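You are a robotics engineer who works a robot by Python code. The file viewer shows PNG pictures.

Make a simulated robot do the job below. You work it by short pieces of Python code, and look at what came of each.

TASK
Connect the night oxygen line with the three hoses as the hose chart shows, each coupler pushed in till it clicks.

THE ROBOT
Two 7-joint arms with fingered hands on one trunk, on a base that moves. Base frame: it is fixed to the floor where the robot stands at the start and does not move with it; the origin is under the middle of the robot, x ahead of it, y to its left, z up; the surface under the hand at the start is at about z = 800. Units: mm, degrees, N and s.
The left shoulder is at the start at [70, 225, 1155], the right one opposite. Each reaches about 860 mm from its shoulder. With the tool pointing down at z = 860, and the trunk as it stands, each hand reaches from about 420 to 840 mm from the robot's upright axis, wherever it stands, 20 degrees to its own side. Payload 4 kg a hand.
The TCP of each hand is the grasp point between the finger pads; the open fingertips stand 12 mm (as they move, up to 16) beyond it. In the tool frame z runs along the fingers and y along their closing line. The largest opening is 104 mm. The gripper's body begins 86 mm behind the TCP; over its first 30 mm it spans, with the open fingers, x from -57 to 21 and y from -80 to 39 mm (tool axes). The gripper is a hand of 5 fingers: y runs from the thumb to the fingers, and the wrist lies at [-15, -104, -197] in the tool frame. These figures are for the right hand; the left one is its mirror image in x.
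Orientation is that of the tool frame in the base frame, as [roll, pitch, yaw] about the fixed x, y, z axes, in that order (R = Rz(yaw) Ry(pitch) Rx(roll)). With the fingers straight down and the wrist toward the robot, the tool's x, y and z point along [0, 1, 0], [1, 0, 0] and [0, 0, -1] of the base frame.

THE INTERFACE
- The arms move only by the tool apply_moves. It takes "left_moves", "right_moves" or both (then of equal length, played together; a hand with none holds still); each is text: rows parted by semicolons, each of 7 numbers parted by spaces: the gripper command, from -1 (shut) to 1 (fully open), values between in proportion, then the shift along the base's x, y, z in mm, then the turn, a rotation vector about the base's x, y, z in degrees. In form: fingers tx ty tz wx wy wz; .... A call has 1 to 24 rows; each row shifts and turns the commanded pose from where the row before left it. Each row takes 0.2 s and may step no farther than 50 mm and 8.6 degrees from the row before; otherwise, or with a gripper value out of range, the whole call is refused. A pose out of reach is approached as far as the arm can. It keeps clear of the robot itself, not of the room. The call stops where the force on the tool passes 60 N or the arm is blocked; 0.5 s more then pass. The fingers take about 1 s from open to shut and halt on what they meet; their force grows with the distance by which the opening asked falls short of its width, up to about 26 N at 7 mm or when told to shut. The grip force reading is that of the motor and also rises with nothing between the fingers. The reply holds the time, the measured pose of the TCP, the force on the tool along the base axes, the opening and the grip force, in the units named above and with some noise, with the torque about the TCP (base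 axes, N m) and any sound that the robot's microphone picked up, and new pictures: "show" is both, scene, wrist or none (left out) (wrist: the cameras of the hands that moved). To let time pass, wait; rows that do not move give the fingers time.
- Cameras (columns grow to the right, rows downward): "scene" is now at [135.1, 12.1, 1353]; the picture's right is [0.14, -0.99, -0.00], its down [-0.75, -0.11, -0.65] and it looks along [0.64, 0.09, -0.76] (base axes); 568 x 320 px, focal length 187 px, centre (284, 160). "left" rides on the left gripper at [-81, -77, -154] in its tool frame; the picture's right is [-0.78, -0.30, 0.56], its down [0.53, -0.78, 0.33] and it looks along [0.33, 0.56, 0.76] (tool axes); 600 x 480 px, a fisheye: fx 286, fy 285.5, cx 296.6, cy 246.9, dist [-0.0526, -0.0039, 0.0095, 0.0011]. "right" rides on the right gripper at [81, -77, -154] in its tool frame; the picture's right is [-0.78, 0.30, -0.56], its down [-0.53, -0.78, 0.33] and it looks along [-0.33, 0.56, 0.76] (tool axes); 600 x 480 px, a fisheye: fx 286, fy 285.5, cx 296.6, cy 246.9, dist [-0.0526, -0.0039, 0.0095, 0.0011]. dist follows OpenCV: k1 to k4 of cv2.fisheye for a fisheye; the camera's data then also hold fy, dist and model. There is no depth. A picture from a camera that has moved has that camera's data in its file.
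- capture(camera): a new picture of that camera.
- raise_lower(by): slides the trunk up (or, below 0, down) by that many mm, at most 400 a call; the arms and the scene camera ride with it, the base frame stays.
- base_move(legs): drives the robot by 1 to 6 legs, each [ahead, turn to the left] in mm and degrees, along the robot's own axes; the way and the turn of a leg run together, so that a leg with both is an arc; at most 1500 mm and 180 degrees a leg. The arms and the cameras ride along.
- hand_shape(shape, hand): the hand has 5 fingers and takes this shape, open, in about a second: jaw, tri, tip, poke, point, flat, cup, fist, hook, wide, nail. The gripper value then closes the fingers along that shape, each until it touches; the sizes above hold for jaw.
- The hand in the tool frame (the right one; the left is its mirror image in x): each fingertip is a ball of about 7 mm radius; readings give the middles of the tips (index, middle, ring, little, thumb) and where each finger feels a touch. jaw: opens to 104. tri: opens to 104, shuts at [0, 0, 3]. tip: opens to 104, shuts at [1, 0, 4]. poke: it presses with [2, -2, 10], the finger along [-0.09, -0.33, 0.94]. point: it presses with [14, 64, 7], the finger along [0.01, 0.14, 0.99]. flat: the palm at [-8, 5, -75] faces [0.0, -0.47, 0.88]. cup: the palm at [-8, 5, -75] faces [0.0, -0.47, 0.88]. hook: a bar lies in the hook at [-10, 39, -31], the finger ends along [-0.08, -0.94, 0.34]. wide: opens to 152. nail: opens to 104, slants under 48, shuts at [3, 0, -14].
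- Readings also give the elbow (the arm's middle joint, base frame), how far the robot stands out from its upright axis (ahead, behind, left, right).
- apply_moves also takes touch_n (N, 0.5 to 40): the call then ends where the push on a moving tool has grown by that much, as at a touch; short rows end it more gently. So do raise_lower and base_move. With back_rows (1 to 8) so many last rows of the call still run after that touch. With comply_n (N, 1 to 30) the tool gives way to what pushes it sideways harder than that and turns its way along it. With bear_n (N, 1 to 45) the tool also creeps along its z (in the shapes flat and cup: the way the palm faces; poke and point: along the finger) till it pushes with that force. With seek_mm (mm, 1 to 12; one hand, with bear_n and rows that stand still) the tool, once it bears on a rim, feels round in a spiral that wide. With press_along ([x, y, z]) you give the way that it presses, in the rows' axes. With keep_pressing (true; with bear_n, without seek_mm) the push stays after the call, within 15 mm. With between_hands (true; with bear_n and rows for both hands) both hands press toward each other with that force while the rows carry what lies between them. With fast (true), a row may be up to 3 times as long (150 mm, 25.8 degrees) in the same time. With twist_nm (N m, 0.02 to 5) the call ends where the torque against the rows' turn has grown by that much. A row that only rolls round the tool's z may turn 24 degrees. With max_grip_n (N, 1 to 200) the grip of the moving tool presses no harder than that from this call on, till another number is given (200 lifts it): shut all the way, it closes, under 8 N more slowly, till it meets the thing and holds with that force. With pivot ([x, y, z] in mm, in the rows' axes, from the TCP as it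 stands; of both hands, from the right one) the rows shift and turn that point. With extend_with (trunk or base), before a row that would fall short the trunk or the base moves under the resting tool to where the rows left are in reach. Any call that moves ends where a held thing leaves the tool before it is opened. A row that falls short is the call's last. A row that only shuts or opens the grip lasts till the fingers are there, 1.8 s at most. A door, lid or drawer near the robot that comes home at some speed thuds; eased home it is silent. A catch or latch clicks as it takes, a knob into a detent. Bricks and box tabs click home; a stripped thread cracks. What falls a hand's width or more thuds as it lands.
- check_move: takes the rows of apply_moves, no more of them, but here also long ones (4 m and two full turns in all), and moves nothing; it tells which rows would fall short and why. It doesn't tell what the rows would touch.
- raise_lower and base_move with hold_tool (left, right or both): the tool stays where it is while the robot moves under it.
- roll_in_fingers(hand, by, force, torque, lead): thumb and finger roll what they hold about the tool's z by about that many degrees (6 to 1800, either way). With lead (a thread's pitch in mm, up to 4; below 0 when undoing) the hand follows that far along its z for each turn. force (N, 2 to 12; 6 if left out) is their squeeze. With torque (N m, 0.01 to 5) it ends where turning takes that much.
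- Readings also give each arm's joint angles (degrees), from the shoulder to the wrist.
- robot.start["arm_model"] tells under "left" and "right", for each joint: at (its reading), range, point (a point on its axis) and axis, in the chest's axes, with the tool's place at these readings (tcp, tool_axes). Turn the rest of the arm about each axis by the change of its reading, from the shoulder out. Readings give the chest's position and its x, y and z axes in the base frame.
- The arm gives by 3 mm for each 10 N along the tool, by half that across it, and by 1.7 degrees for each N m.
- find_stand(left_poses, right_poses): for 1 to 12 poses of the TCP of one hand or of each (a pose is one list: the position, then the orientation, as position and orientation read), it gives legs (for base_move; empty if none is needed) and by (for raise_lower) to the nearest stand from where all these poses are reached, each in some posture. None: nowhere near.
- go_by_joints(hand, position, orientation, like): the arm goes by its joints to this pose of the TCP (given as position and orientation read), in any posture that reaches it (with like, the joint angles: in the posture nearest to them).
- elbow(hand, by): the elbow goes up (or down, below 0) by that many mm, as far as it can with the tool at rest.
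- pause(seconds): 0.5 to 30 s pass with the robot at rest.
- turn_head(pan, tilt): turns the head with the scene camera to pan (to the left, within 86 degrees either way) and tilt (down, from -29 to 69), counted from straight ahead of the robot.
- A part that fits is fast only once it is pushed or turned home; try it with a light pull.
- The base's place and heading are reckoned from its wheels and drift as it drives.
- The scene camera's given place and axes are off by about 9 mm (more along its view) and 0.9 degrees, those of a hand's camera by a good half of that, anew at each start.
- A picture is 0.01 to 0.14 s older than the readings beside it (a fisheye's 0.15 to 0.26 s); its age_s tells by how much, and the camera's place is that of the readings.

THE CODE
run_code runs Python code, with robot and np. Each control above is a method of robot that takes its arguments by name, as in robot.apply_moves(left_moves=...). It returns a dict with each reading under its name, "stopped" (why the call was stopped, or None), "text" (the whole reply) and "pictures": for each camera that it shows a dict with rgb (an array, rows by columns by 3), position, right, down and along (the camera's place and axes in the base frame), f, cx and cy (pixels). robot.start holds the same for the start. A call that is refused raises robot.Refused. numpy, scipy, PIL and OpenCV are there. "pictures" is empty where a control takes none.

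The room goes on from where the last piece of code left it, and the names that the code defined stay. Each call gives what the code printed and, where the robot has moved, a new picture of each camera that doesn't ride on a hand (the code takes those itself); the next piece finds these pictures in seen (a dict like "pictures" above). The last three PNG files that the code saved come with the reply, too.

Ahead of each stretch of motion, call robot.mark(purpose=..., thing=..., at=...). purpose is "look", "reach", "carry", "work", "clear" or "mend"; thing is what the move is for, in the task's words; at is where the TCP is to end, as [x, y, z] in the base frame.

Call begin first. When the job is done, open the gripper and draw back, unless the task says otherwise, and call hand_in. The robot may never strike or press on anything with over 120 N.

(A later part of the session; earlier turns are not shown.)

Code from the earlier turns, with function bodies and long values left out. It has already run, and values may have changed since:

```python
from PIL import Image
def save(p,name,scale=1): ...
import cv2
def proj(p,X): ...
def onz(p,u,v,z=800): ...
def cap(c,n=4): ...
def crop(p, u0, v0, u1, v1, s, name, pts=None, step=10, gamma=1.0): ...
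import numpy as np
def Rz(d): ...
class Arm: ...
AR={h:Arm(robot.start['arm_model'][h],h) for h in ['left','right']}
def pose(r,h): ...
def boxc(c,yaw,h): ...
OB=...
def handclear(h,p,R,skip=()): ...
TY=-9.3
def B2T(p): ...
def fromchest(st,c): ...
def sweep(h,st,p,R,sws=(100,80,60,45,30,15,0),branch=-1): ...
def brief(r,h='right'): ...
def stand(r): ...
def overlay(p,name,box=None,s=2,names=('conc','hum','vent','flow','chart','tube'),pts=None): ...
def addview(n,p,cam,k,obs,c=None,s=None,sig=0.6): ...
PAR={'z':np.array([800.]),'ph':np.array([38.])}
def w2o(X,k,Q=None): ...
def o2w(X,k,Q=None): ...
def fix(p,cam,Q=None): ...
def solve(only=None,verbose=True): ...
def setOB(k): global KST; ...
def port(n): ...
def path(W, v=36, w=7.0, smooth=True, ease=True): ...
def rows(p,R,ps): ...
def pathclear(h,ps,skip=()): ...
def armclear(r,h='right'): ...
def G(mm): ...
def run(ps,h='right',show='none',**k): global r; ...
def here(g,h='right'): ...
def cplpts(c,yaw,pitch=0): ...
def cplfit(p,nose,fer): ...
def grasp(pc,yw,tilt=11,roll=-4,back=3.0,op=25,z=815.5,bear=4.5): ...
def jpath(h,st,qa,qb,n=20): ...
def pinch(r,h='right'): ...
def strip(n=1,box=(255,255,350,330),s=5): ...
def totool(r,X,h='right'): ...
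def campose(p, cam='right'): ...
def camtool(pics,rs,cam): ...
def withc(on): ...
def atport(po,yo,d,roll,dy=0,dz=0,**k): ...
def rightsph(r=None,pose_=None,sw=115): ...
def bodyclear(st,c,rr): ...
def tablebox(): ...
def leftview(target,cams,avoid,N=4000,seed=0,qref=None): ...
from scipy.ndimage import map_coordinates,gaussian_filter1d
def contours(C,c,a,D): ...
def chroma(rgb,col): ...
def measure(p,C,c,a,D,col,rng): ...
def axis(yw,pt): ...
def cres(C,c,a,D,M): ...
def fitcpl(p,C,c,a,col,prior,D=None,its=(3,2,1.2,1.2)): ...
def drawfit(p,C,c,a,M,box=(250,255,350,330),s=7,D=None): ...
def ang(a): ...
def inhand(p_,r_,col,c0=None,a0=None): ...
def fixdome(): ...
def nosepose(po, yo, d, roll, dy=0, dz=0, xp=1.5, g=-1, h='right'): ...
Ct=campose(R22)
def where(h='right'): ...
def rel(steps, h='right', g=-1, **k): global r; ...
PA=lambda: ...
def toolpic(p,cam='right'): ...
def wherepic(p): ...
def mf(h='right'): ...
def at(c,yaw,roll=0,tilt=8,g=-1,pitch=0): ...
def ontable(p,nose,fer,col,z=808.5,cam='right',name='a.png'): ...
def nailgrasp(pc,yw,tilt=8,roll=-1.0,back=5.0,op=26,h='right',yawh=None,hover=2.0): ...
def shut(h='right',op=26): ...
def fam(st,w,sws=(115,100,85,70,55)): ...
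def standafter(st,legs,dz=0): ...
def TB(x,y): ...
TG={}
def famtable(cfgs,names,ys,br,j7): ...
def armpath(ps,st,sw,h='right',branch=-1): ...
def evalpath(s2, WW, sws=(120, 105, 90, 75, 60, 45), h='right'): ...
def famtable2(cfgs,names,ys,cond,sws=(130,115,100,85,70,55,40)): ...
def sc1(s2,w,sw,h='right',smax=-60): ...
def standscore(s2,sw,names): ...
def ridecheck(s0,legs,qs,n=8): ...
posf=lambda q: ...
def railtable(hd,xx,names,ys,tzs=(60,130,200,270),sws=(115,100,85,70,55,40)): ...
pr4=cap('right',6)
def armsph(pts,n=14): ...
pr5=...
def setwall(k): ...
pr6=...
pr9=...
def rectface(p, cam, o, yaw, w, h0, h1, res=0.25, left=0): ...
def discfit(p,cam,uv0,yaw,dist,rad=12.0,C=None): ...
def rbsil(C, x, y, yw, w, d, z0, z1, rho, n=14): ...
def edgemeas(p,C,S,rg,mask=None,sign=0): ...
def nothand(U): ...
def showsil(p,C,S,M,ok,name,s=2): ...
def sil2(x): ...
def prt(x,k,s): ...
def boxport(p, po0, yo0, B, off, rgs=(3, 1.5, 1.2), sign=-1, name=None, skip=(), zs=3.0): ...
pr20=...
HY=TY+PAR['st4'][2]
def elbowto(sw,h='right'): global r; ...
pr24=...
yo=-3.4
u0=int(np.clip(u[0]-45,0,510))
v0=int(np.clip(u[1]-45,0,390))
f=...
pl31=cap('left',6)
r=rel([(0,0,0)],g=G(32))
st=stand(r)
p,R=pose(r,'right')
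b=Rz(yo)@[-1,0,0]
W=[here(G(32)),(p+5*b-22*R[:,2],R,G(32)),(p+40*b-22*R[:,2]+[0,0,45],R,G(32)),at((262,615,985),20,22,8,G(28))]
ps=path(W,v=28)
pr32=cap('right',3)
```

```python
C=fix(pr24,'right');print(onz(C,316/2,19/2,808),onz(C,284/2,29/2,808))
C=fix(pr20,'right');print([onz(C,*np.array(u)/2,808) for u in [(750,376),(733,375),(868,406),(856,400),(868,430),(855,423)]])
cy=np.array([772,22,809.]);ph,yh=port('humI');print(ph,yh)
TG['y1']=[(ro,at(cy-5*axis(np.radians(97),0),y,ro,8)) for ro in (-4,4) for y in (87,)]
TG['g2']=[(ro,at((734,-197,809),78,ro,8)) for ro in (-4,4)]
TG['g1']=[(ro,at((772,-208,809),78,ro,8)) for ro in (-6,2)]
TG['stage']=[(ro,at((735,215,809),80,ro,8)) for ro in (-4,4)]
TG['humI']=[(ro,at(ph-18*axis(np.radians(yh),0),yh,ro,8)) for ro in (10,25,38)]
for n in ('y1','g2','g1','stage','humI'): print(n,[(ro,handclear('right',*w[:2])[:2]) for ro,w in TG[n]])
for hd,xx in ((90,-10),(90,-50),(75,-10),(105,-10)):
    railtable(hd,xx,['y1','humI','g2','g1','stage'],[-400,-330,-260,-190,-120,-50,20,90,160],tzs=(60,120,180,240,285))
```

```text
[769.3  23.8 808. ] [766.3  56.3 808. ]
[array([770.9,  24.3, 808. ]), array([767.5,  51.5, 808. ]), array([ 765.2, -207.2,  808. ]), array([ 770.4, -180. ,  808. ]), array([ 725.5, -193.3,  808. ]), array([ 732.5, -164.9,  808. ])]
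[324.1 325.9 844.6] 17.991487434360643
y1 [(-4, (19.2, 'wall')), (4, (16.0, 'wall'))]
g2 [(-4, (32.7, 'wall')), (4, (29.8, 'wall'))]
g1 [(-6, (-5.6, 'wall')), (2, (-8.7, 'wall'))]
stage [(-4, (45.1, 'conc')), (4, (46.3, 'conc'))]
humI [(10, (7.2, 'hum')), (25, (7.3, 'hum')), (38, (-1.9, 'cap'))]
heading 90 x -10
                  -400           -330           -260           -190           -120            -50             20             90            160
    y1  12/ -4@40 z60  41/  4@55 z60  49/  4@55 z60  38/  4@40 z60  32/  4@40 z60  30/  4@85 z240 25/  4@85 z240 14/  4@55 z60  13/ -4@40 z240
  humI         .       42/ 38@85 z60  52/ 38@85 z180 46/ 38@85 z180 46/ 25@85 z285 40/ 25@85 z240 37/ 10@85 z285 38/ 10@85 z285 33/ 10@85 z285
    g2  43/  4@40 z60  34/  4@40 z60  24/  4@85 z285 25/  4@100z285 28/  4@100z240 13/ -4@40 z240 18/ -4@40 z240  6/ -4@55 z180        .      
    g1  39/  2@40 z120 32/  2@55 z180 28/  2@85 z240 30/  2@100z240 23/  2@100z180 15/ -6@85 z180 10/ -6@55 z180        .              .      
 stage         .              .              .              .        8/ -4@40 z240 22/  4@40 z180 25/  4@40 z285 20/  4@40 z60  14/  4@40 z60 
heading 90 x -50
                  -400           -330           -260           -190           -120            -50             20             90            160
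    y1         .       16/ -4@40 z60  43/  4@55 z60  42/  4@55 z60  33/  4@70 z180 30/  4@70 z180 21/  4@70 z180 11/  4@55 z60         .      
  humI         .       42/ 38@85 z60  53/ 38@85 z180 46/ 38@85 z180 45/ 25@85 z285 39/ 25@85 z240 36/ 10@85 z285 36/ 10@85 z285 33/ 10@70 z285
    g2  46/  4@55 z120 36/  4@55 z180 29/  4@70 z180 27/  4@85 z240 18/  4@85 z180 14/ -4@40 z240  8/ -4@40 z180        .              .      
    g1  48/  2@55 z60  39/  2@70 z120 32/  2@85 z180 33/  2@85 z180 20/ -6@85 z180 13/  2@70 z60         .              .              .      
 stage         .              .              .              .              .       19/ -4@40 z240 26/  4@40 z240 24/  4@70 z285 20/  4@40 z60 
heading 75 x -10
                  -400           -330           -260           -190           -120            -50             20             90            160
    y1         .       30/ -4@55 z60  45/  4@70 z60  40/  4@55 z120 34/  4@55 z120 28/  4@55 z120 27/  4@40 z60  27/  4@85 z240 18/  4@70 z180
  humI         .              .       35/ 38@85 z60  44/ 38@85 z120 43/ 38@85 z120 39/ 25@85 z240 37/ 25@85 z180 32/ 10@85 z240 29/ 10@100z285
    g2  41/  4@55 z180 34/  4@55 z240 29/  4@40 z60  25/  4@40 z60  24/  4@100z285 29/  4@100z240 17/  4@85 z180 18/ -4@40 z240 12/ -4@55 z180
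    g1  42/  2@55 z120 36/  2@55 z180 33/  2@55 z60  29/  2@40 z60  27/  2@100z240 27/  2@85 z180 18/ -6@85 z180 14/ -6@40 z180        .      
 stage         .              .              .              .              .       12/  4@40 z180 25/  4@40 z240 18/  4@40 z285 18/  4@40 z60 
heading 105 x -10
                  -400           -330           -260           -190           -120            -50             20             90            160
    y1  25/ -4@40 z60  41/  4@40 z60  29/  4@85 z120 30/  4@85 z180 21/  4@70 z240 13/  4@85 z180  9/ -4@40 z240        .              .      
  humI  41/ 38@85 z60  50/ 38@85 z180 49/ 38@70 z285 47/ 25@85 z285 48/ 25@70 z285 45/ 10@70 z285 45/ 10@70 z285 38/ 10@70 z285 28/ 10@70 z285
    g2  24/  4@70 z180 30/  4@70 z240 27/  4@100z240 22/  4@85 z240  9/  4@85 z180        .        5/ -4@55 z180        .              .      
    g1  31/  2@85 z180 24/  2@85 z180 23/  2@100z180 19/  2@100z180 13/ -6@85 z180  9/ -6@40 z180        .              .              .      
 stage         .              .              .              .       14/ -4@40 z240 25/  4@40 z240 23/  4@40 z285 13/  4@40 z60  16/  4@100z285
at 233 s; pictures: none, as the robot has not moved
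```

```python
def wallview(p,k,xw,y0=-450,y1=250,z0=790,z1=1150,res=1.0):
    C=fix(p,'right');ys=np.arange(y1,y0,-res);zs=np.arange(z1,z0,-res);Y,Z=np.meshgrid(ys,zs)
    P=np.stack([np.full(Y.size,xw),Y.ravel(),Z.ravel()],1)@Rz(TY).T;uv=proj(C,w2o(P,k)).astype(np.float32)
    return cv2.remap(p['rgb'],uv[:,0].reshape(Y.shape),uv[:,1].reshape(Y.shape),cv2.INTER_CUBIC)
ims=[wallview(p,k,840,y0=-100,y1=300) for p,k in ((pr6,2),(pr9,2),(pr4,2))]
Image.fromarray(np.hstack(ims)).save('a.png')
from scipy.signal import find_peaks
for p,k in ((pr6,2),(pr5,2),(pr9,2),(pr4,2),(pr20,4)):
    im=wallview(p,k,840,y0=130,y1=230,res=0.25).astype(float).mean(2).mean(1);g=-gaussian_filter1d(im,4,order=2);d=gaussian_filter1d(im,4,order=1)
    pk=find_peaks(-g,prominence=0.02)[0];cam=o2w(fix(p,'right')['position'],k)
    print(B2T(cam),round(cam[2]),[(1150-i*0.25,round(-g[i],2)) for i in pk])
```

```text
[673.7 255.4] 1002 [(np.float64(981.5), np.float64(0.05)), (np.float64(940.25), np.float64(0.02)), (np.float64(878.25), np.float64(-0.0)), (np.float64(866.0), np.float64(0.73)), (np.float64(860.5), np.float64(0.1)), (np.float64(852.75), np.float64(0.38)), (np.float64(844.25), np.float64(-0.01)), (np.float64(827.0), np.float64(-0.0)), (np.float64(810.5), np.float64(0.03))]
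[677.7 248.3] 1060 [(np.float64(1037.25), np.float64(0.06)), (np.float64(1003.25), np.float64(0.0)), (np.float64(997.5), np.float64(0.78)), (np.float64(992.75), np.float64(0.08)), (np.float64(984.75), np.float64(1.66)), (np.float64(977.5), np.float64(0.03)), (np.float64(931.25), np.float64(-0.0)), (np.float64(874.25), np.float64(-0.02)), (np.float64(869.0), np.float64(0.56)), (np.float64(861.75), np.float64(0.07)), (np.float64(854.75), np.float64(0.14)), (np.float64(837.25), np.float64(0.0)), (np.float64(813.0), np.float64(0.02))]
[679.2 258.4] 1106 [(np.float64(1087.5), np.float64(0.06)), (np.float64(1046.25), np.float64(0.03)), (np.float64(1025.25), np.float64(-0.0)), (np.float64(1013.0), np.float64(0.01)), (np.float64(1003.5), np.float64(0.87)), (np.float64(998.5), np.float64(0.06)), (np.float64(990.5), np.float64(0.61)), (np.float64(979.5), np.float64(0.01)), (np.float64(970.5), np.float64(-0.0)), (np.float64(882.5), np.float64(-0.02)), (np.float64(875.5), np.float64(0.42)), (np.float64(866.5), np.float64(0.02)), (np.float64(855.5), np.float64(0.01)), (np.float64(839.75), np.float64(0.01)), (np.float64(822.25), np.float64(0.03)), (np.float64(816.0), np.float64(0.0)), (np.float64(802.5), np.float64(0.02))]
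[448.4 214.3] 1301 [(np.float64(1078.0), np.float64(0.05)), (np.float64(1060.5), np.float64(0.05)), (np.float64(1045.5), np.float64(0.03)), (np.float64(1033.75), np.float64(0.05)), (np.float64(1024.0), np.float64(0.0)), (np.float64(1011.25), np.float64(0.03)), (np.float64(998.25), np.float64(0.04)), (np.float64(987.0), np.float64(0.02)), (np.float64(972.75), np.float64(0.06)), (np.float64(955.25), np.float64(0.02)), (np.float64(942.25), np.float64(0.02)), (np.float64(928.25), np.float64(0.02)), (np.float64(914.5), np.float64(0.02)), (np.float64(896.5), np.float64(-0.0)), (np.float64(881.5), np.float64(-0.01)), (np.float64(867.5), np.float64(0.14)), (np.float64(851.5), np.float64(0.02))]
[410.6 514.8] 1286 [(np.float64(1142.0), np.float64(-0.02)), (np.float64(1136.0), np.float64(0.33)), (np.float64(1129.5), np.float64(-0.02)), (np.float64(1122.5), np.float64(0.28)), (np.float64(1115.75), np.float64(-0.02)), (np.float64(1099.0), np.float64(-0.0)), (np.float64(1009.5), np.float64(0.0)), (np.float64(1000.25), np.float64(0.27)), (np.float64(992.75), np.float64(-0.0)), (np.float64(985.25), np.float64(0.1)), (np.float64(878.0), np.float64(0.0)), (np.float64(864.25), np.float64(0.15)), (np.float64(849.75), np.float64(0.03)), (np.float64(805.0), np.float64(0.01))]
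at 233 s; pictures: a.png
```

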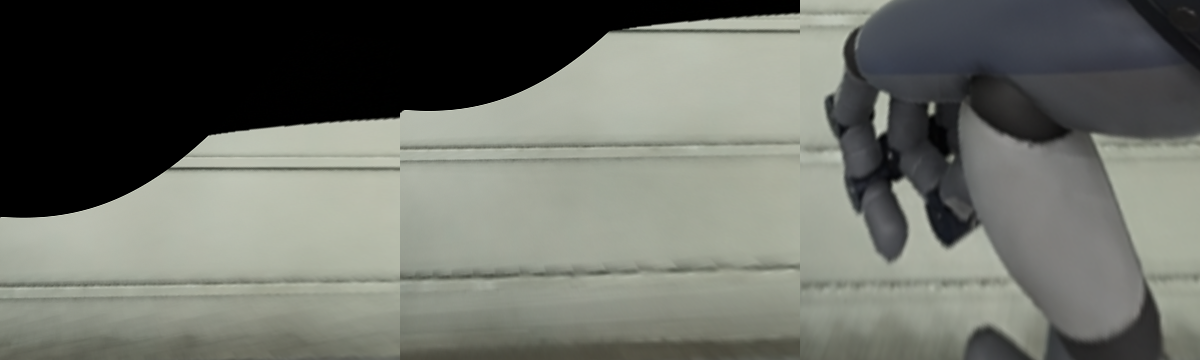

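```python
def setwall(k):
    dy=PAR['st%d'%k][2];OB['wall']=boxc(w2o((851/0.987+100,0,1200),k),-9.3+dy,(100,3000,1200))
setwall(4)
names=[]
for c in ((630,180),(600,230),(680,130)):
  for yw in (-50,-75,-100):
    n='%d%d'%(c[0],yw);TG[n]=[(ro,at((*c,809),yw,ro,8)) for ro in (0,7)];names.append(n);print(c,yw,[handclear('right',*w[:2])[:2] for ro,w in TG[n]])
def railtable(hd,xx,names,ys,tzs=(60,130,200,270),sws=(115,100,85,70,55,40),j7=120):
    print('heading',hd,'x',xx);print('        ',''.join('%20d'%y for y in ys))
    for n in names:
        row=''
        for yy in ys:
            b=(-9,0,0,0,0)
            for tz in tzs:
                s2=(*TB(xx,yy),hd+HY,tz)
                for ro,w in TG[n]:
                    for o in sweep('right',s2,*w[:2],sws=sws,branch=1):
                        q=o[3];sc=min(o[1],o[2],abs(q[5])*1.5)
                        if q[6]<j7 and sc>b[0]: b=(sc,ro,o[0],tz,q[6])
            row+='          .         ' if b[0]<4 else ' %2d/%3d@%-3dz%-3d %4d'%b
        print('%8s'%n,row)
railtable(90,-10,names,[-330,-200,-70,60,190,320],tzs=(30,100,170,240),sws=(100,85,70,55,40,25),j7=170)
```

```text
(630, 180) -50 [(42.0, 'conc'), (58.4, 'conc')]
(630, 180) -75 [(68.5, 'conc'), (75.9, 'foot')]
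(630, 180) -100 [(90.8, 'foot'), (90.1, 'foot')]
(600, 230) -50 [(-4.2, 'conc'), (12.2, 'conc')]
(600, 230) -75 [(22.3, 'conc'), (30.6, 'conc')]
(600, 230) -100 [(58.7, 'hum'), (54.5, 'hum')]
(680, 130) -50 [(54.7, 'foot'), (52.4, 'foot')]
(680, 130) -75 [(58.2, 'foot'), (56.3, 'foot')]
(680, 130) -100 [(57.8, 'wall'), (69.0, 'foot')]
heading 90 x -10
                         -330                -200                 -70                  60                 190                 320
  630-50           .                   .          29/  7@70 z170   14 47/  7@40 z170   19 57/  7@25 z240   10 29/  0@25 z240    0
  630-75           .                   .          21/  7@40 z100   31 47/  7@40 z170   28 48/  0@25 z170   14 35/  0@25 z240    0
 630-100           .                   .          25/  7@40 z100   46 49/  7@40 z100   44 40/  0@25 z170   22 28/  7@85 z240   18
  600-50           .                   .          23/  7@70 z100   28 23/  7@70 z100   34 22/  7@85 z170   25 19/  7@85 z240    7
  600-75           .                   .          33/  7@55 z100   39 40/  7@55 z100   44 38/  7@40 z30    37 28/  7@25 z30    22
 600-100           .                   .          23/  0@40 z100   45 52/  7@40 z170   46 52/  0@25 z170   28 34/  0@25 z240   15
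  680-50           .                   .          24/  7@40 z100    8 45/  7@40 z170    7 48/  0@25 z170   -2 27/  7@85 z240  -18
  680-75           .                   .          15/  7@55 z30    30 42/  7@25 z30    18 38/  7@25 z30    11 24/  0@25 z170   -9
 680-100           .                   .          22/  7@55 z30    46 42/  7@25 z30    31 36/  7@25 z170   17 23/  7@85 z170    9
at 233 s; pictures: none, as the robot has not moved
```

```python
st=stand(r);tgt=(*TB(-15,-165),89+HY,st[3])
d=np.array(tgt[:2])-st[:2];hm=np.degrees(np.arctan2(-d[1],-d[0]))
legs=[[0,float(hm-st[2])],[float(-np.linalg.norm(d)),0],[0,float(tgt[2]-hm)]];print(legs,tgt)
qs={'right':np.array(r['right_joint angles']),'left':np.array(r['left_joint angles'])}
cl=ridecheck(st,legs,qs,n=20);pe=fromchest(tgt,AR['right'].fk(qs['right'])[0]);print(cl,pe)
for tz in (120,155,200):
  for nm,w in (('y1',TG['y1'][1][1]),('g2',TG['g2'][1][1]),('humI',TG['humI'][1][1])):
    print(tz,nm,' | '.join('%d m%d c%d %s'%(o[0],o[1],o[2],o[3].round().astype(int).tolist()) for o in sweep('right',(*tgt[:3],tz),*w[:2],sws=(100,85,70),branch=1)))
```

```text
[[0, 33.628885618154214], [-354.0188919126587, 0], [0, -18.056432781935754]] (np.float64(-36.30708023194981), np.float64(-157.66618901289118), np.float64(81.14224885295488), 155.20000000000005)
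(90.8, 'vent') [190.5 348.3 973.4]
120 y1 100 m21 c16 [-23, 57, 19, 63, -143, 46, -113] | 85 m27 c49 [-27, 64, 9, 63, -136, 41, -104] | 70 m33 c69 [-28, 72, -3, 63, -131, 35, -95]
120 g2 100 m15 c9 [-51, 36, 51, 76, -141, 43, -124] | 85 m9 c45 [121, 138, -136, 76, -138, 37, -113] | 70 m5 c79 [113, 131, -142, 76, -137, 31, -100]
120 humI 100 m24 c73 [56, 39, -78, 83, -118, 91, 22] | 85 m33 c75 [68, 39, -97, 83, -107, 81, 26] | 70 m31 c77 [80, 37, -116, 83, -97, 71, 28]
155 y1 100 m20 c24 [-16, 55, 12, 55, -143, 41, -114] | 85 m26 c49 [-18, 62, 0, 55, -137, 36, -105] | 70 m32 c65 [-15, 69, -16, 55, -131, 31, -96]
155 g2 100 m19 c14 [-46, 36, 47, 69, -143, 39, -124] | 85 m12 c50 [-53, 43, 39, 69, -140, 33, -113] | 70 m5 c82 [-60, 49, 31, 69, -139, 28, -100]
155 humI 100 m27 c75 [53, 37, -78, 78, -120, 87, 20] | 85 m36 c76 [64, 37, -97, 78, -109, 78, 24] | 70 m32 c78 [75, 34, -115, 78, -98, 69, 27]
200 y1 100 m21 c29 [-6, 53, 2, 42, -143, 33, -117] | 85 m28 c45 [-5, 58, -12, 42, -136, 29, -109] | 70 m35 c56 [-2, 63, -30, 42, -129, 25, -100]
200 g2 100 m21 c29 [-40, 37, 41, 59, -143, 32, -126] | 85 m20 c58 [-45, 43, 31, 59, -140, 28, -115] | 70 m16 c83 [-50, 49, 21, 59, -140, 23, -101]
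200 humI 100 m32 c76 [50, 33, -79, 71, -122, 82, 18] | 85 m40 c77 [60, 33, -97, 71, -111, 74, 22] | 70 m32 c79 [69, 31, -114, 71, -100, 65, 25]
at 233 s; pictures: none, as the robot has not moved
```

```python
robot.mark(purpose='reach',thing='other yellow hose coupler',at=[772,18,795])
r=robot.raise_lower(by=200-st[3]);r=robot.base_move(legs=legs);brief(r)
robot.capture(camera='right');pr33=cap('right',5);ps33=cap('scene',5);overlay(fix(pr33,'right'),'a.png',s=2);overlay(fix(ps33,'scene'),'b.png',s=2)
```

```text
t 239.1 stopped: None
 pos [192.2, 343.1, 1016.5] ori [-157.8, -7.4, 31.7] F [0.4, 0.3, -0.3] T [0.0, 0.0, -0.06] w 28.7 gf 0.1
 q [68.2, 27.0, -79.6, 89.1, -111.4, 106.3, 19.7] elbow [372.1, 128.6, 1244.4] base [-39.7, -159.4, 80.6] chest [-37.6, -159.3, 1351.8]
 | right_fingertips: [[1.6, 21.2, -14.0], [-9.2, -3.8, -47.7], [-24.9, -8.0, -55.2], [-36.1, -8.2, -62.1], [1.4, -22.6, -14.6]]
at 239 s; pictures: scene, a.png, b.png
```

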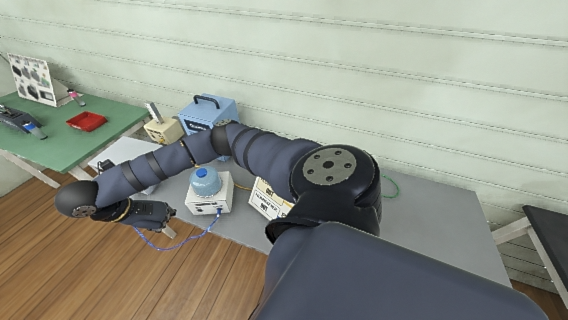

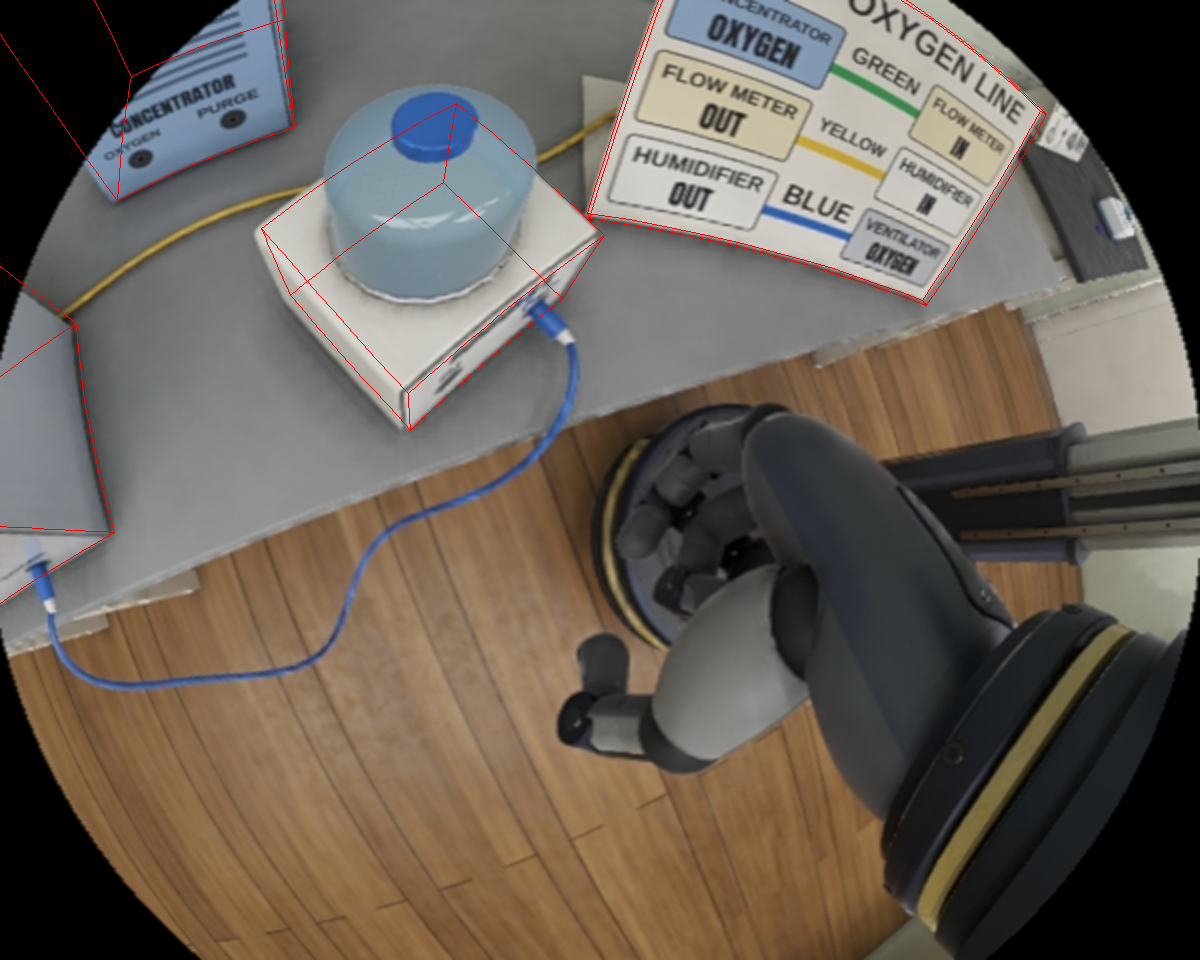

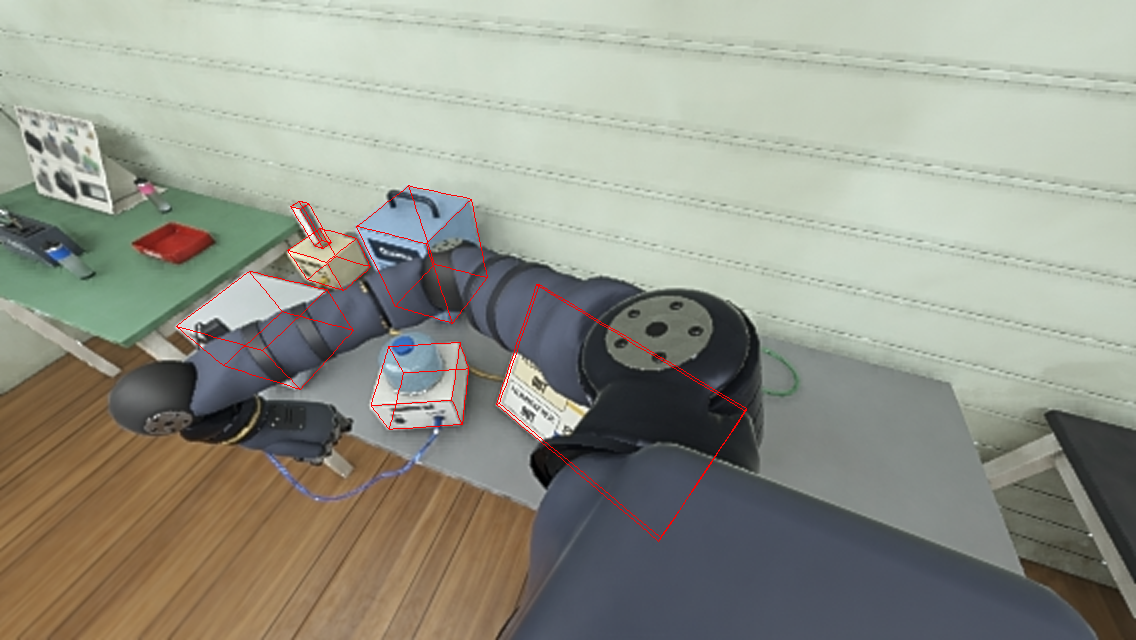

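```python
addview('r33',pr33,'right',5,{'conc.FBR':(293,126),'conc.FBL':(116,200),'conc.pL':(140.5,158.5),'conc.pR':(233,119),'hum.BTL':(255,233),'hum.FTL':(402,393),'hum.FTR':(600,232),'hum.FBL':(405,428),'chartBL':(588,213),'chartBR':(924,301),'chartTR':(1043,113),'vent.FBR':(112,534),'footL':(583,75)},s=2,sig=0.9)
solve(only=['st5'],verbose=False);print(PAR['st5']);setOB(5);fixdome();setwall(5);HY=TY+PAR['st5'][2]
st=stand(r);print(B2T(o2w([*st[:2],0],5)),st[2]-HY)
cy=w2o(o2w([770.5,24,809],4),5);print(cy)
W=[here(G(28)),at((400,270,1075),45,18,4,G(28)),at((630,170,1040),70,10,4,G(28)),at((752,45,965),86,6,8,G(28)),at(cy+[0,-5,55],89,4,8,G(27))]
ps=path(W,v=40,w=7.5);print(len(ps))
for i,w in enumerate(ps): print(i,w[0].round(),handclear('right',*w[:2])[:2],' | '.join('%d m%d c%d %s'%(o[0],o[1],o[2],o[3].round().astype(int).tolist()) for o in sweep('right',st,*w[:2],sws=(103,90),branch=1)))
p,R=pose(r,'right');print(robot.check_move(right_moves=rows(p,R,ps[:24]))['text'].split('\n')[0])
```

```text
[-7.4 21.9  1.5]
[ -18.5 -169.2] 88.31087171471118
[772.9  27.5 809. ]
21
0 [ 210.  337. 1020.] (116.2, 'dome2') 103 m8 c195 [68, 30, -79, 91, -111, 107, 18] | 90 m17 c231 [79, 31, -94, 91, -102, 97, 21]
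1 [ 247.  324. 1028.] (94.7, 'dome2') 103 m6 c175 [67, 36, -77, 95, -111, 108, 13] | 90 m16 c216 [79, 37, -93, 95, -102, 99, 16]
2 [ 283.  311. 1036.] (81.5, 'dome2') 103 m5 c161 [66, 41, -74, 98, -112, 109, 7] | 90 m15 c205 [78, 43, -91, 98, -103, 100, 10]
3 [ 320.  298. 1044.] (70.0, 'cap') 103 m4 c152 [64, 47, -71, 99, -112, 110, 0] | 90 m14 c199 [78, 48, -90, 99, -103, 101, 4]
4 [ 353.  287. 1051.] (68.3, 'cap') 103 m3 c147 [63, 51, -67, 100, -113, 111, -6] | 90 m13 c197 [78, 53, -88, 100, -104, 101, -3]
5 [ 389.  273. 1056.] (73.9, 'cap') 103 m3 c145 [60, 56, -63, 101, -114, 111, -14] | 90 m13 c196 [77, 58, -87, 101, -105, 102, -10]
6 [ 425.  258. 1056.] (72.9, 'cap') 103 m4 c142 [55, 60, -58, 101, -117, 111, -22] | 90 m13 c194 [75, 63, -84, 101, -108, 101, -18]
7 [ 462.  243. 1051.] (78.0, 'cap') 103 m5 c140 [49, 64, -52, 101, -121, 110, -32] | 90 m14 c189 [70, 68, -80, 101, -112, 100, -27]
8 [ 494.  228. 1046.] (72.3, 'chart') 103 m7 c138 [42, 66, -45, 100, -125, 108, -40] | 90 m16 c183 [65, 71, -75, 100, -116, 99, -35]
9 [ 530.  212. 1041.] (43.9, 'chart') 103 m10 c138 [33, 68, -35, 99, -128, 105, -49] | 90 m18 c175 [56, 75, -67, 99, -119, 96, -44]
10 [ 566.  196. 1035.] (36.0, 'chart') 103 m13 c136 [23, 70, -26, 97, -132, 101, -59] | 90 m21 c166 [45, 77, -56, 97, -123, 93, -53]
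11 [ 602.  180. 1029.] (47.3, 'chart') 103 m18 c134 [14, 71, -16, 94, -135, 97, -68] | 90 m25 c153 [31, 79, -41, 94, -126, 89, -61]
12 [ 631.  162. 1020.] (55.1, 'chart') 103 m22 c129 [4, 70, -6, 92, -137, 92, -75] | 90 m29 c139 [13, 79, -24, 92, -128, 85, -68]
13 [ 659.  138. 1007.] (55.9, 'chart') 103 m25 c118 [-7, 69, 6, 90, -139, 86, -82] | 90 m33 c120 [-8, 78, -3, 90, -131, 80, -75]
14 [685. 112. 991.] (63.7, 'chart') 103 m23 c106 [-17, 67, 15, 88, -141, 80, -89] | 90 m30 c108 [-23, 75, 12, 88, -133, 73, -82]
15 [710.  86. 976.] (81.0, 'chart') 103 m22 c104 [-24, 64, 22, 85, -141, 73, -96] | 90 m29 c107 [-32, 72, 20, 85, -135, 67, -89]
16 [732.  64. 960.] (83.0, 'wall') 103 m22 c108 [-27, 62, 25, 81, -141, 66, -103] | 90 m29 c110 [-35, 70, 23, 81, -135, 60, -95]
17 [751.  45. 935.] (61.9, 'wall') 103 m22 c101 [-26, 60, 25, 75, -142, 59, -108] | 90 m28 c111 [-33, 67, 21, 75, -135, 54, -101]
18 [762.  34. 902.] (48.7, 'wall') 103 m21 c84 [-23, 58, 21, 68, -142, 53, -112] | 90 m27 c102 [-28, 65, 15, 68, -137, 48, -105]
19 [770.  25. 864.] (39.4, 'wall') 103 m20 c64 [-18, 56, 16, 60, -143, 46, -116] | 90 m26 c83 [-20, 62, 7, 60, -138, 41, -108]
20 [773.  22. 849.] (35.7, 'wall') 103 m20 c56 [-15, 55, 14, 57, -143, 43, -117] | 90 m26 c75 [-17, 61, 4, 57, -138, 39, -110]
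every row is in reach
at 239 s; pictures: scene
```

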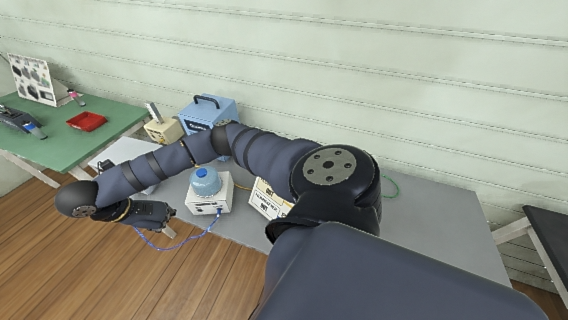

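```python
W=[here(G(28)),at((400,285,1062),48,28,4,G(28)),at((635,190,1020),70,16,4,G(28)),at((752,48,950),86,6,8,G(28)),at(cy+[0,-5,85],89,4,8,G(27))]
ps=path(W,v=40,w=7.5);print(len(ps),pathclear('right',ps),[a[3][0][:2] for a in armpath(ps,st,100,branch=1)])
p,R=pose(r,'right');t=robot.check_move(right_moves=rows(p,R,ps[:24]))['text'].split('\n')[0];print(t)
if t.startswith('every') and pathclear('right',ps)[0]>30:
    run(ps);brief(r);print(armclear(r))
    robot.capture(camera='right');pr34=cap('right',4);save(pr34,'b.png',2)
```

```text
20 (35.7, 'wall', 8, 19) [(11, 200.3), (12, 178.4), (13, 163.1), (14, 154.6), (15, 151.8), (16, 151.2), (17, 150.2), (17, 148.3), (19, 146.0), (21, 142.8), (23, 138.5), (26, 131.5), (30, 120.5), (31, 109.0), (28, 97.6), (26, 95.5), (25, 100.3), (24, 98.8), (23, 85.7), (23, 79.2)]
every row is in reach
t 243.6 stopped: None
 pos [770.9, 24.0, 879.9] ori [-176.1, -8.0, 88.8] F [-0.2, 0.1, -0.2] T [0.02, 0.01, 0.01] w 27.2 gf 0.1
 q [40.1, 84.3, -96.4, 62.4, -121.2, 20.9, -77.2] elbow [521.3, -151.6, 1308.8] base [-39.7, -159.4, 80.5] chest [-39.9, -160.3, 1352.7]
 | right_fingertips: [[1.4, 20.2, -14.1], [-9.2, -3.8, -47.7], [-24.9, -8.0, -55.2], [-36.1, -8.2, -62.1], [2.4, -20.7, -15.1]]
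 | right joints allow a turn about the tool's z of: [70.0, -70.0]
('arm', (111.3, 'chart', 17), 'hand', (37.8, 'wall', 8), 'swivel', 39, 'margin', 43)
at 244 s; pictures: scene, b.png
```

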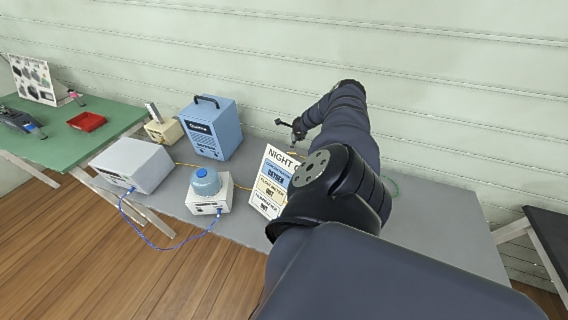

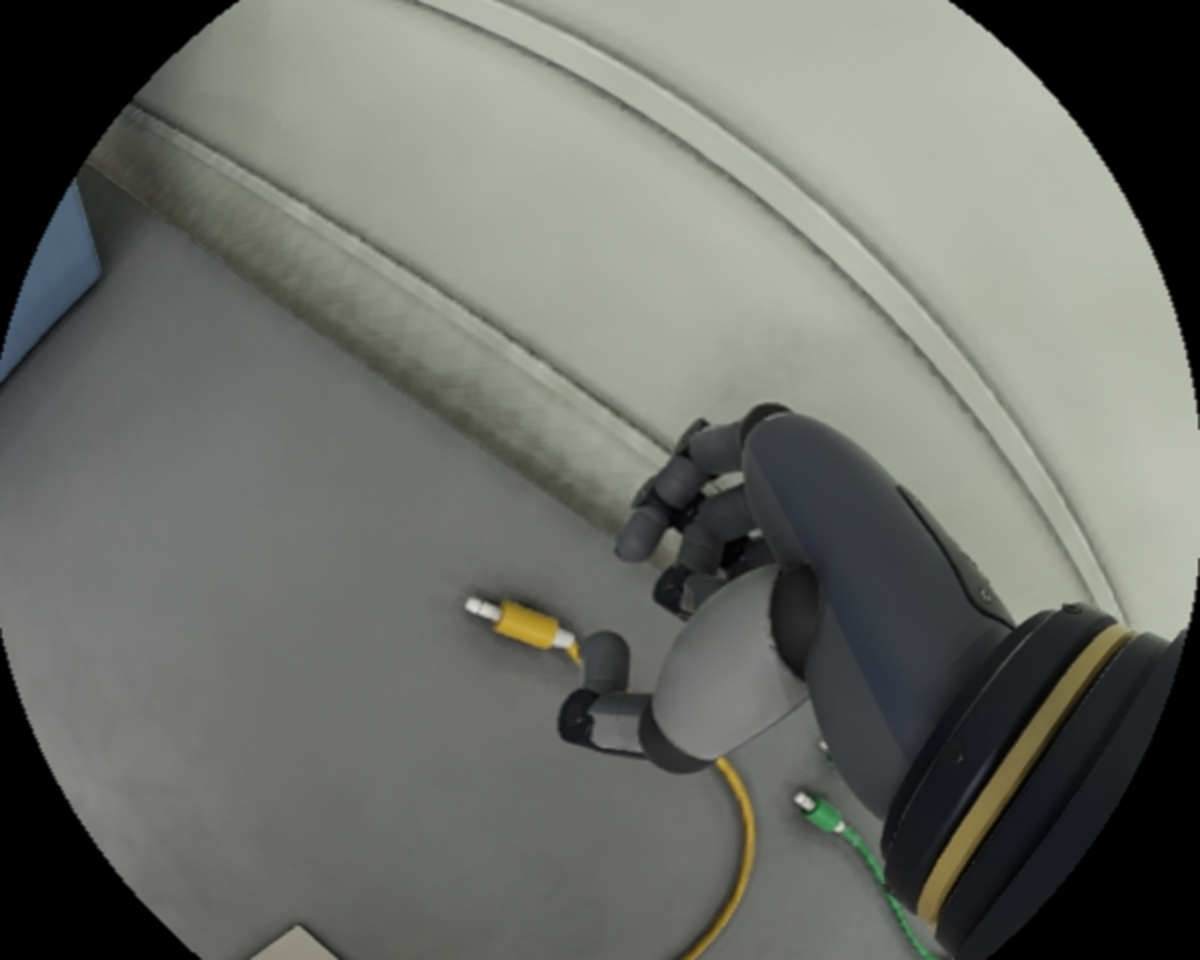

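```python
cy,yy1=ontable(pr34,(470/2,604/2),(570/2,641/2),'yellow',z=808.0,name='c.png')
C=fix(pr34,'right');print([onz(C,*np.array(u)/2,805).round() for u in [(720,760),(751,835),(735,905),(690,958),(823,815),(800,798)]])
for yw in (88,92,96):
  for ro in (0,3):
    w=at(cy-5*axis(np.radians(yy1),0),yw,ro,8);print(yw,ro,' | '.join('%d m%d c%d %s'%(o[0],o[1],o[2],o[3].round().astype(int).tolist()) for o in sweep('right',st,*w[:2],sws=(70,55,40),branch=1)))
```

```text
coupler [772.4  29.3 808. ] [93.1 -0. ] 0.27 75 | by size [772.   29.5 809.1] 0.26
[array([747., -99., 805.]), array([ 709., -137.,  805.]), array([ 664., -143.,  805.]), array([ 627., -125.,  805.]), array([ 730., -194.,  805.]), array([ 738., -168.,  805.])]
88 0 70 m22 c48 [0, 63, -32, 45, -142, 26, -88] | 55 m25 c55 [9, 67, -54, 45, -138, 22, -77] | 40 m27 c57 [22, 69, -81, 45, -136, 18, -65]
88 3 70 m33 c52 [2, 63, -34, 42, -131, 25, -99] | 55 m39 c59 [10, 67, -55, 42, -125, 21, -90] | 40 m40 c61 [23, 69, -81, 42, -120, 16, -80]
92 0 70 m24 c50 [-1, 63, -31, 44, -139, 22, -95] | 55 m27 c57 [7, 67, -52, 44, -137, 19, -82] | 40 m26 c60 [20, 69, -79, 44, -137, 15, -67]
92 3 70 m36 c54 [1, 63, -32, 41, -127, 23, -106] | 55 m39 c61 [9, 67, -54, 41, -121, 18, -97] | 40 m39 c64 [22, 69, -79, 41, -117, 13, -87]
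96 0 70 m28 c52 [-2, 62, -29, 43, -135, 19, -103] | 55 m30 c60 [6, 67, -51, 43, -134, 15, -89] | 40 m26 c63 [18, 69, -77, 43, -137, 11, -72]
96 3 70 m38 c55 [0, 63, -31, 40, -121, 20, -116] | 55 m38 c63 [8, 66, -53, 40, -115, 15, -107] | 40 m38 c66 [20, 69, -78, 40, -110, 10, -98]
at 244 s; pictures: c.png
```

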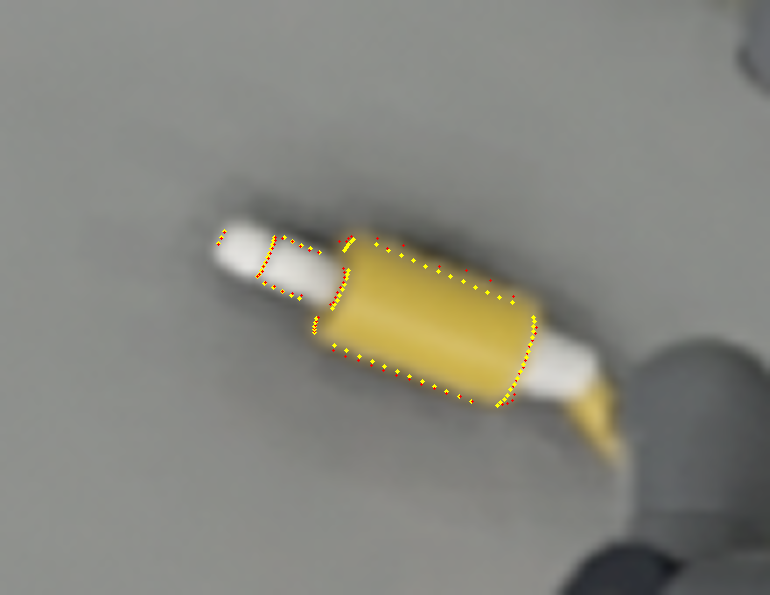

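```python
pc=np.array([772.3,29.4,808.5])
nailgrasp(pc,93.1,tilt=9,roll=2,back=5.8,op=26,yawh=91.5,hover=3.0);brief(r);print(armclear(r))
pr35=cap('right',4);crop(pr35,235,240,365,350,8,'b.png')
```

```text
(36.3, 'wall', 8, 6)
off [ 2.  -0.7  1. ]
[0.3, -0.1, 3.6] [[794.8  23.1 807. ]
 [754.4  22.7 809.2]]
t 246.8 stopped: None
 pos [774.5, 23.0, 793.2] ori [-177.9, -9.0, 90.6] F [0.3, -0.1, 3.6] T [-0.02, -0.1, 0.0] w 27.4 gf 0.0
 q [33.9, 67.2, -105.2, 39.5, -120.9, 7.8, -68.2] elbow [499.3, -98.7, 1231.5] base [-39.7, -159.4, 80.5] chest [-40.3, -160.1, 1353.2]
 | right_mean force: [0.02, 0.28, 0.72]
 | right_fingertips: [[2.0, 19.8, -14.4], [-9.2, -3.8, -47.7], [-24.9, -8.0, -55.2], [-36.1, -8.2, -62.1], [2.4, -20.7, -15.1]]
 | right_touch: [[1.6, 19.9, -7.4], -, -, -, -]
 | right joints allow a turn about the tool's z of: [40.0, -40.0]
('arm', (58.9, 'chart', 12), 'hand', (34.4, 'wall', 8), 'swivel', 25, 'margin', 38)
at 247 s; pictures: scene, b.png
```

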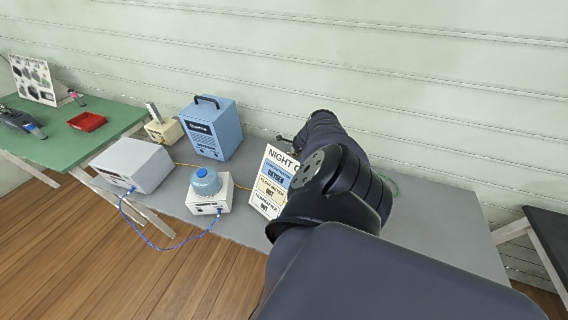

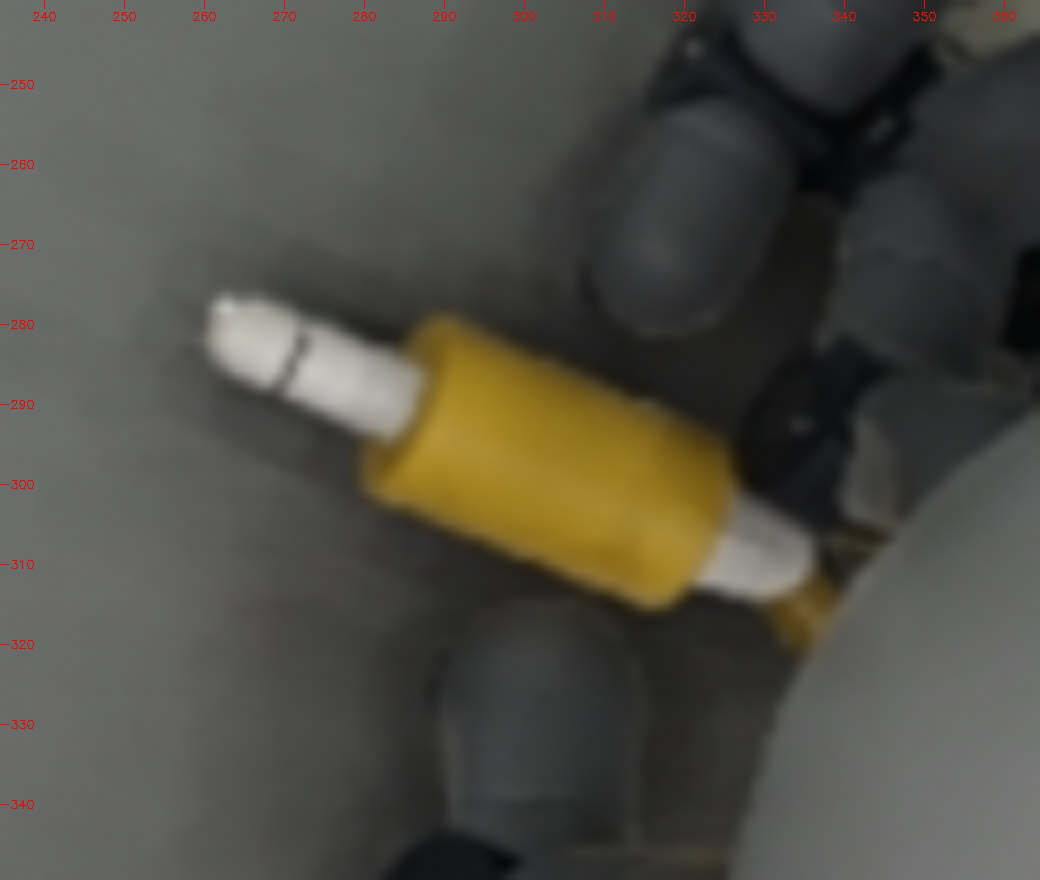

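```python
shut(op=26)
pr36=cap('right',5);c_,a_,M,e,n=inhand(pr36,r,'yellow',a0=axis(np.radians(-3),np.radians(8)));print(c_,ang(a_),e,n,'pinch',pinch(r))
Image.fromarray(drawfit(pr36,Ct,c_,a_,M,box=(245,250,355,335),s=9)).save('b.png')
AX=a_.copy();NOSE=c_+28.9*a_;PP=pinch(r);withc(True);po,yo=port('humI');print(po,yo)
p,R=pose(r,'right');st=stand(r)
W=[(p+[0,0,28],R,-1),at((745,70,915),82,8,8),at((635,195,985),62,16,6),at((500,222,1000),45,20,4),at((400,185,990),32,22,4),at((290,190,945),22,24,6),nosepose(po,yo,80,25,dy=-25,dz=45),nosepose(po,yo,75,25,dz=18)]
ps=path(W,v=36,w=7.5);print(len(ps))
for i,w in enumerate(ps): print(i,w[0].round(),handclear('right',*w[:2])[:2],' | '.join('%d m%d c%d %s'%(o[0],o[1],o[2],o[3].round().astype(int).tolist()) for o in sweep('right',st,*w[:2],sws=(100,75),branch=1)))
```

```text
t 248.9 stopped: None
 pos [774.0, 23.4, 792.8] ori [-178.0, -8.9, 90.9] F [0.2, 0.4, 3.7] T [0.0, -0.04, -0.06] w 10.8 gf 6.2
 q [34.0, 67.2, -105.4, 39.5, -120.5, 7.7, -68.5] elbow [498.4, -98.1, 1231.1] base [-39.7, -159.4, 80.6] chest [-40.4, -160.0, 1353.2]
 | right_mean force: [0.46, -0.21, 2.5]
 | right_fingertips: [[3.1, 11.5, -14.1], [-8.7, -4.4, -55.8], [-24.7, -6.6, -61.4], [-36.6, -7.0, -69.5], [2.4, -14.1, -14.5]]
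 | right_touch: [[2.0, 9.1, -13.5], -, -, -, [3.0, -8.1, -13.8]]
 | right joints allow a turn about the tool's z of: [40.0, -30.0]
[[786.   24.5 806.8]
 [760.4  23.2 808. ]]
[ 10.5  -2.6 -17.4] [-5.5  5.9] 0.19511263184230598 74 pinch [  2.8  -1.3 -14.3]
[326.  328.7 844.6] 18.093000252604526
24
0 [768.  32. 836.] (41.8, 'wall') 100 m20 c48 [-12, 56, 7, 54, -144, 39, -114] | 75 m30 c75 [-10, 66, -17, 54, -134, 31, -99]
1 [757.  49. 865.] (56.0, 'wall') 100 m20 c63 [-14, 58, 9, 61, -143, 47, -108] | 75 m32 c83 [-12, 70, -15, 61, -132, 39, -94]
2 [744.  68. 891.] (71.7, 'wall') 100 m22 c72 [-14, 61, 8, 66, -142, 55, -102] | 75 m34 c80 [-12, 74, -15, 66, -129, 45, -89]
3 [726.  89. 911.] (69.8, 'chart') 100 m23 c69 [-12, 63, 6, 71, -141, 62, -96] | 75 m36 c71 [-7, 77, -20, 71, -127, 51, -83]
4 [705. 114. 925.] (56.2, 'chart') 100 m24 c62 [-7, 65, 1, 74, -139, 68, -88] | 75 m38 c65 [5, 79, -31, 74, -125, 57, -77]
5 [685. 136. 938.] (49.1, 'chart') 100 m26 c65 [-1, 66, -5, 76, -138, 73, -82] | 75 m41 c69 [21, 80, -47, 76, -123, 61, -71]
6 [663. 161. 951.] (50.9, 'chart') 100 m28 c76 [7, 67, -14, 78, -135, 78, -76] | 75 m44 c83 [42, 79, -67, 78, -119, 65, -65]
7 [639. 183. 964.] (54.8, 'chart') 100 m31 c89 [16, 68, -22, 79, -133, 83, -69] | 75 m45 c102 [58, 78, -82, 79, -116, 69, -59]
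8 [610. 198. 972.] (51.4, 'chart') 100 m27 c100 [22, 68, -28, 82, -131, 87, -61] | 75 m42 c117 [67, 76, -91, 82, -114, 73, -52]
9 [580. 206. 977.] (40.9, 'chart') 100 m24 c109 [25, 67, -32, 86, -129, 91, -53] | 75 m39 c129 [72, 75, -96, 86, -112, 76, -45]
10 [545. 213. 980.] (29.2, 'chart') 100 m20 c115 [29, 67, -37, 90, -126, 94, -44] | 75 m36 c143 [77, 74, -101, 90, -110, 78, -36]
11 [510. 218. 983.] (31.9, 'chart') 100 m18 c118 [32, 66, -41, 94, -124, 97, -35] | 75 m35 c158 [80, 72, -104, 94, -108, 80, -27]
12 [476. 215. 983.] (42.4, 'dome3') 100 m16 c118 [33, 66, -44, 99, -122, 99, -25] | 75 m34 c168 [82, 71, -107, 99, -106, 81, -17]
13 [443. 204. 981.] (40.6, 'dome3') 100 m15 c115 [32, 65, -45, 104, -121, 100, -15] | 75 m33 c174 [82, 70, -108, 104, -106, 81, -7]
14 [413. 195. 977.] (38.6, 'dome3') 100 m14 c112 [32, 65, -47, 109, -120, 100, -6] | 75 m33 c178 [82, 69, -110, 109, -106, 81, 2]
15 [380. 190. 968.] (41.2, 'dome3') 100 m15 c108 [34, 63, -52, 112, -119, 100, 4] | 75 m32 c180 [81, 66, -111, 112, -106, 80, 12]
16 [347. 190. 956.] (48.0, 'dome3') 100 m16 c102 [38, 60, -60, 113, -120, 99, 13] | 75 m30 c181 [80, 62, -112, 113, -107, 79, 22]
17 [314. 193. 942.] (44.9, 'hum') 100 m17 c96 [42, 56, -67, 113, -120, 97, 23] | 75 m30 c183 [79, 56, -113, 113, -108, 78, 31]
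18 [289. 202. 928.] (49.8, 'hum') 100 m19 c94 [45, 52, -73, 111, -120, 95, 29] | 75 m32 c183 [78, 51, -114, 111, -107, 76, 37]
19 [266. 220. 912.] (58.9, 'hum') 100 m22 c98 [49, 47, -78, 106, -119, 93, 33] | 75 m32 c177 [77, 45, -114, 106, -106, 74, 41]
20 [246. 244. 894.] (68.8, 'hum') 100 m24 c108 [51, 42, -82, 99, -118, 90, 36] | 75 m32 c171 [75, 39, -114, 99, -104, 72, 43]
21 [229. 267. 875.] (77.4, 'hum') 100 m27 c123 [53, 36, -84, 92, -118, 87, 37] | 75 m32 c164 [73, 33, -114, 92, -102, 70, 43]
22 [218. 290. 854.] (67.4, 'dome2') 100 m30 c140 [53, 31, -85, 83, -117, 85, 35] | 75 m33 c154 [71, 28, -114, 83, -100, 69, 41]
23 [217. 300. 844.] (60.1, 'dome2') 100 m31 c137 [53, 29, -86, 79, -117, 83, 33] | 75 m33 c148 [70, 26, -113, 79, -99, 68, 39]
at 249 s; pictures: scene, b.png
```

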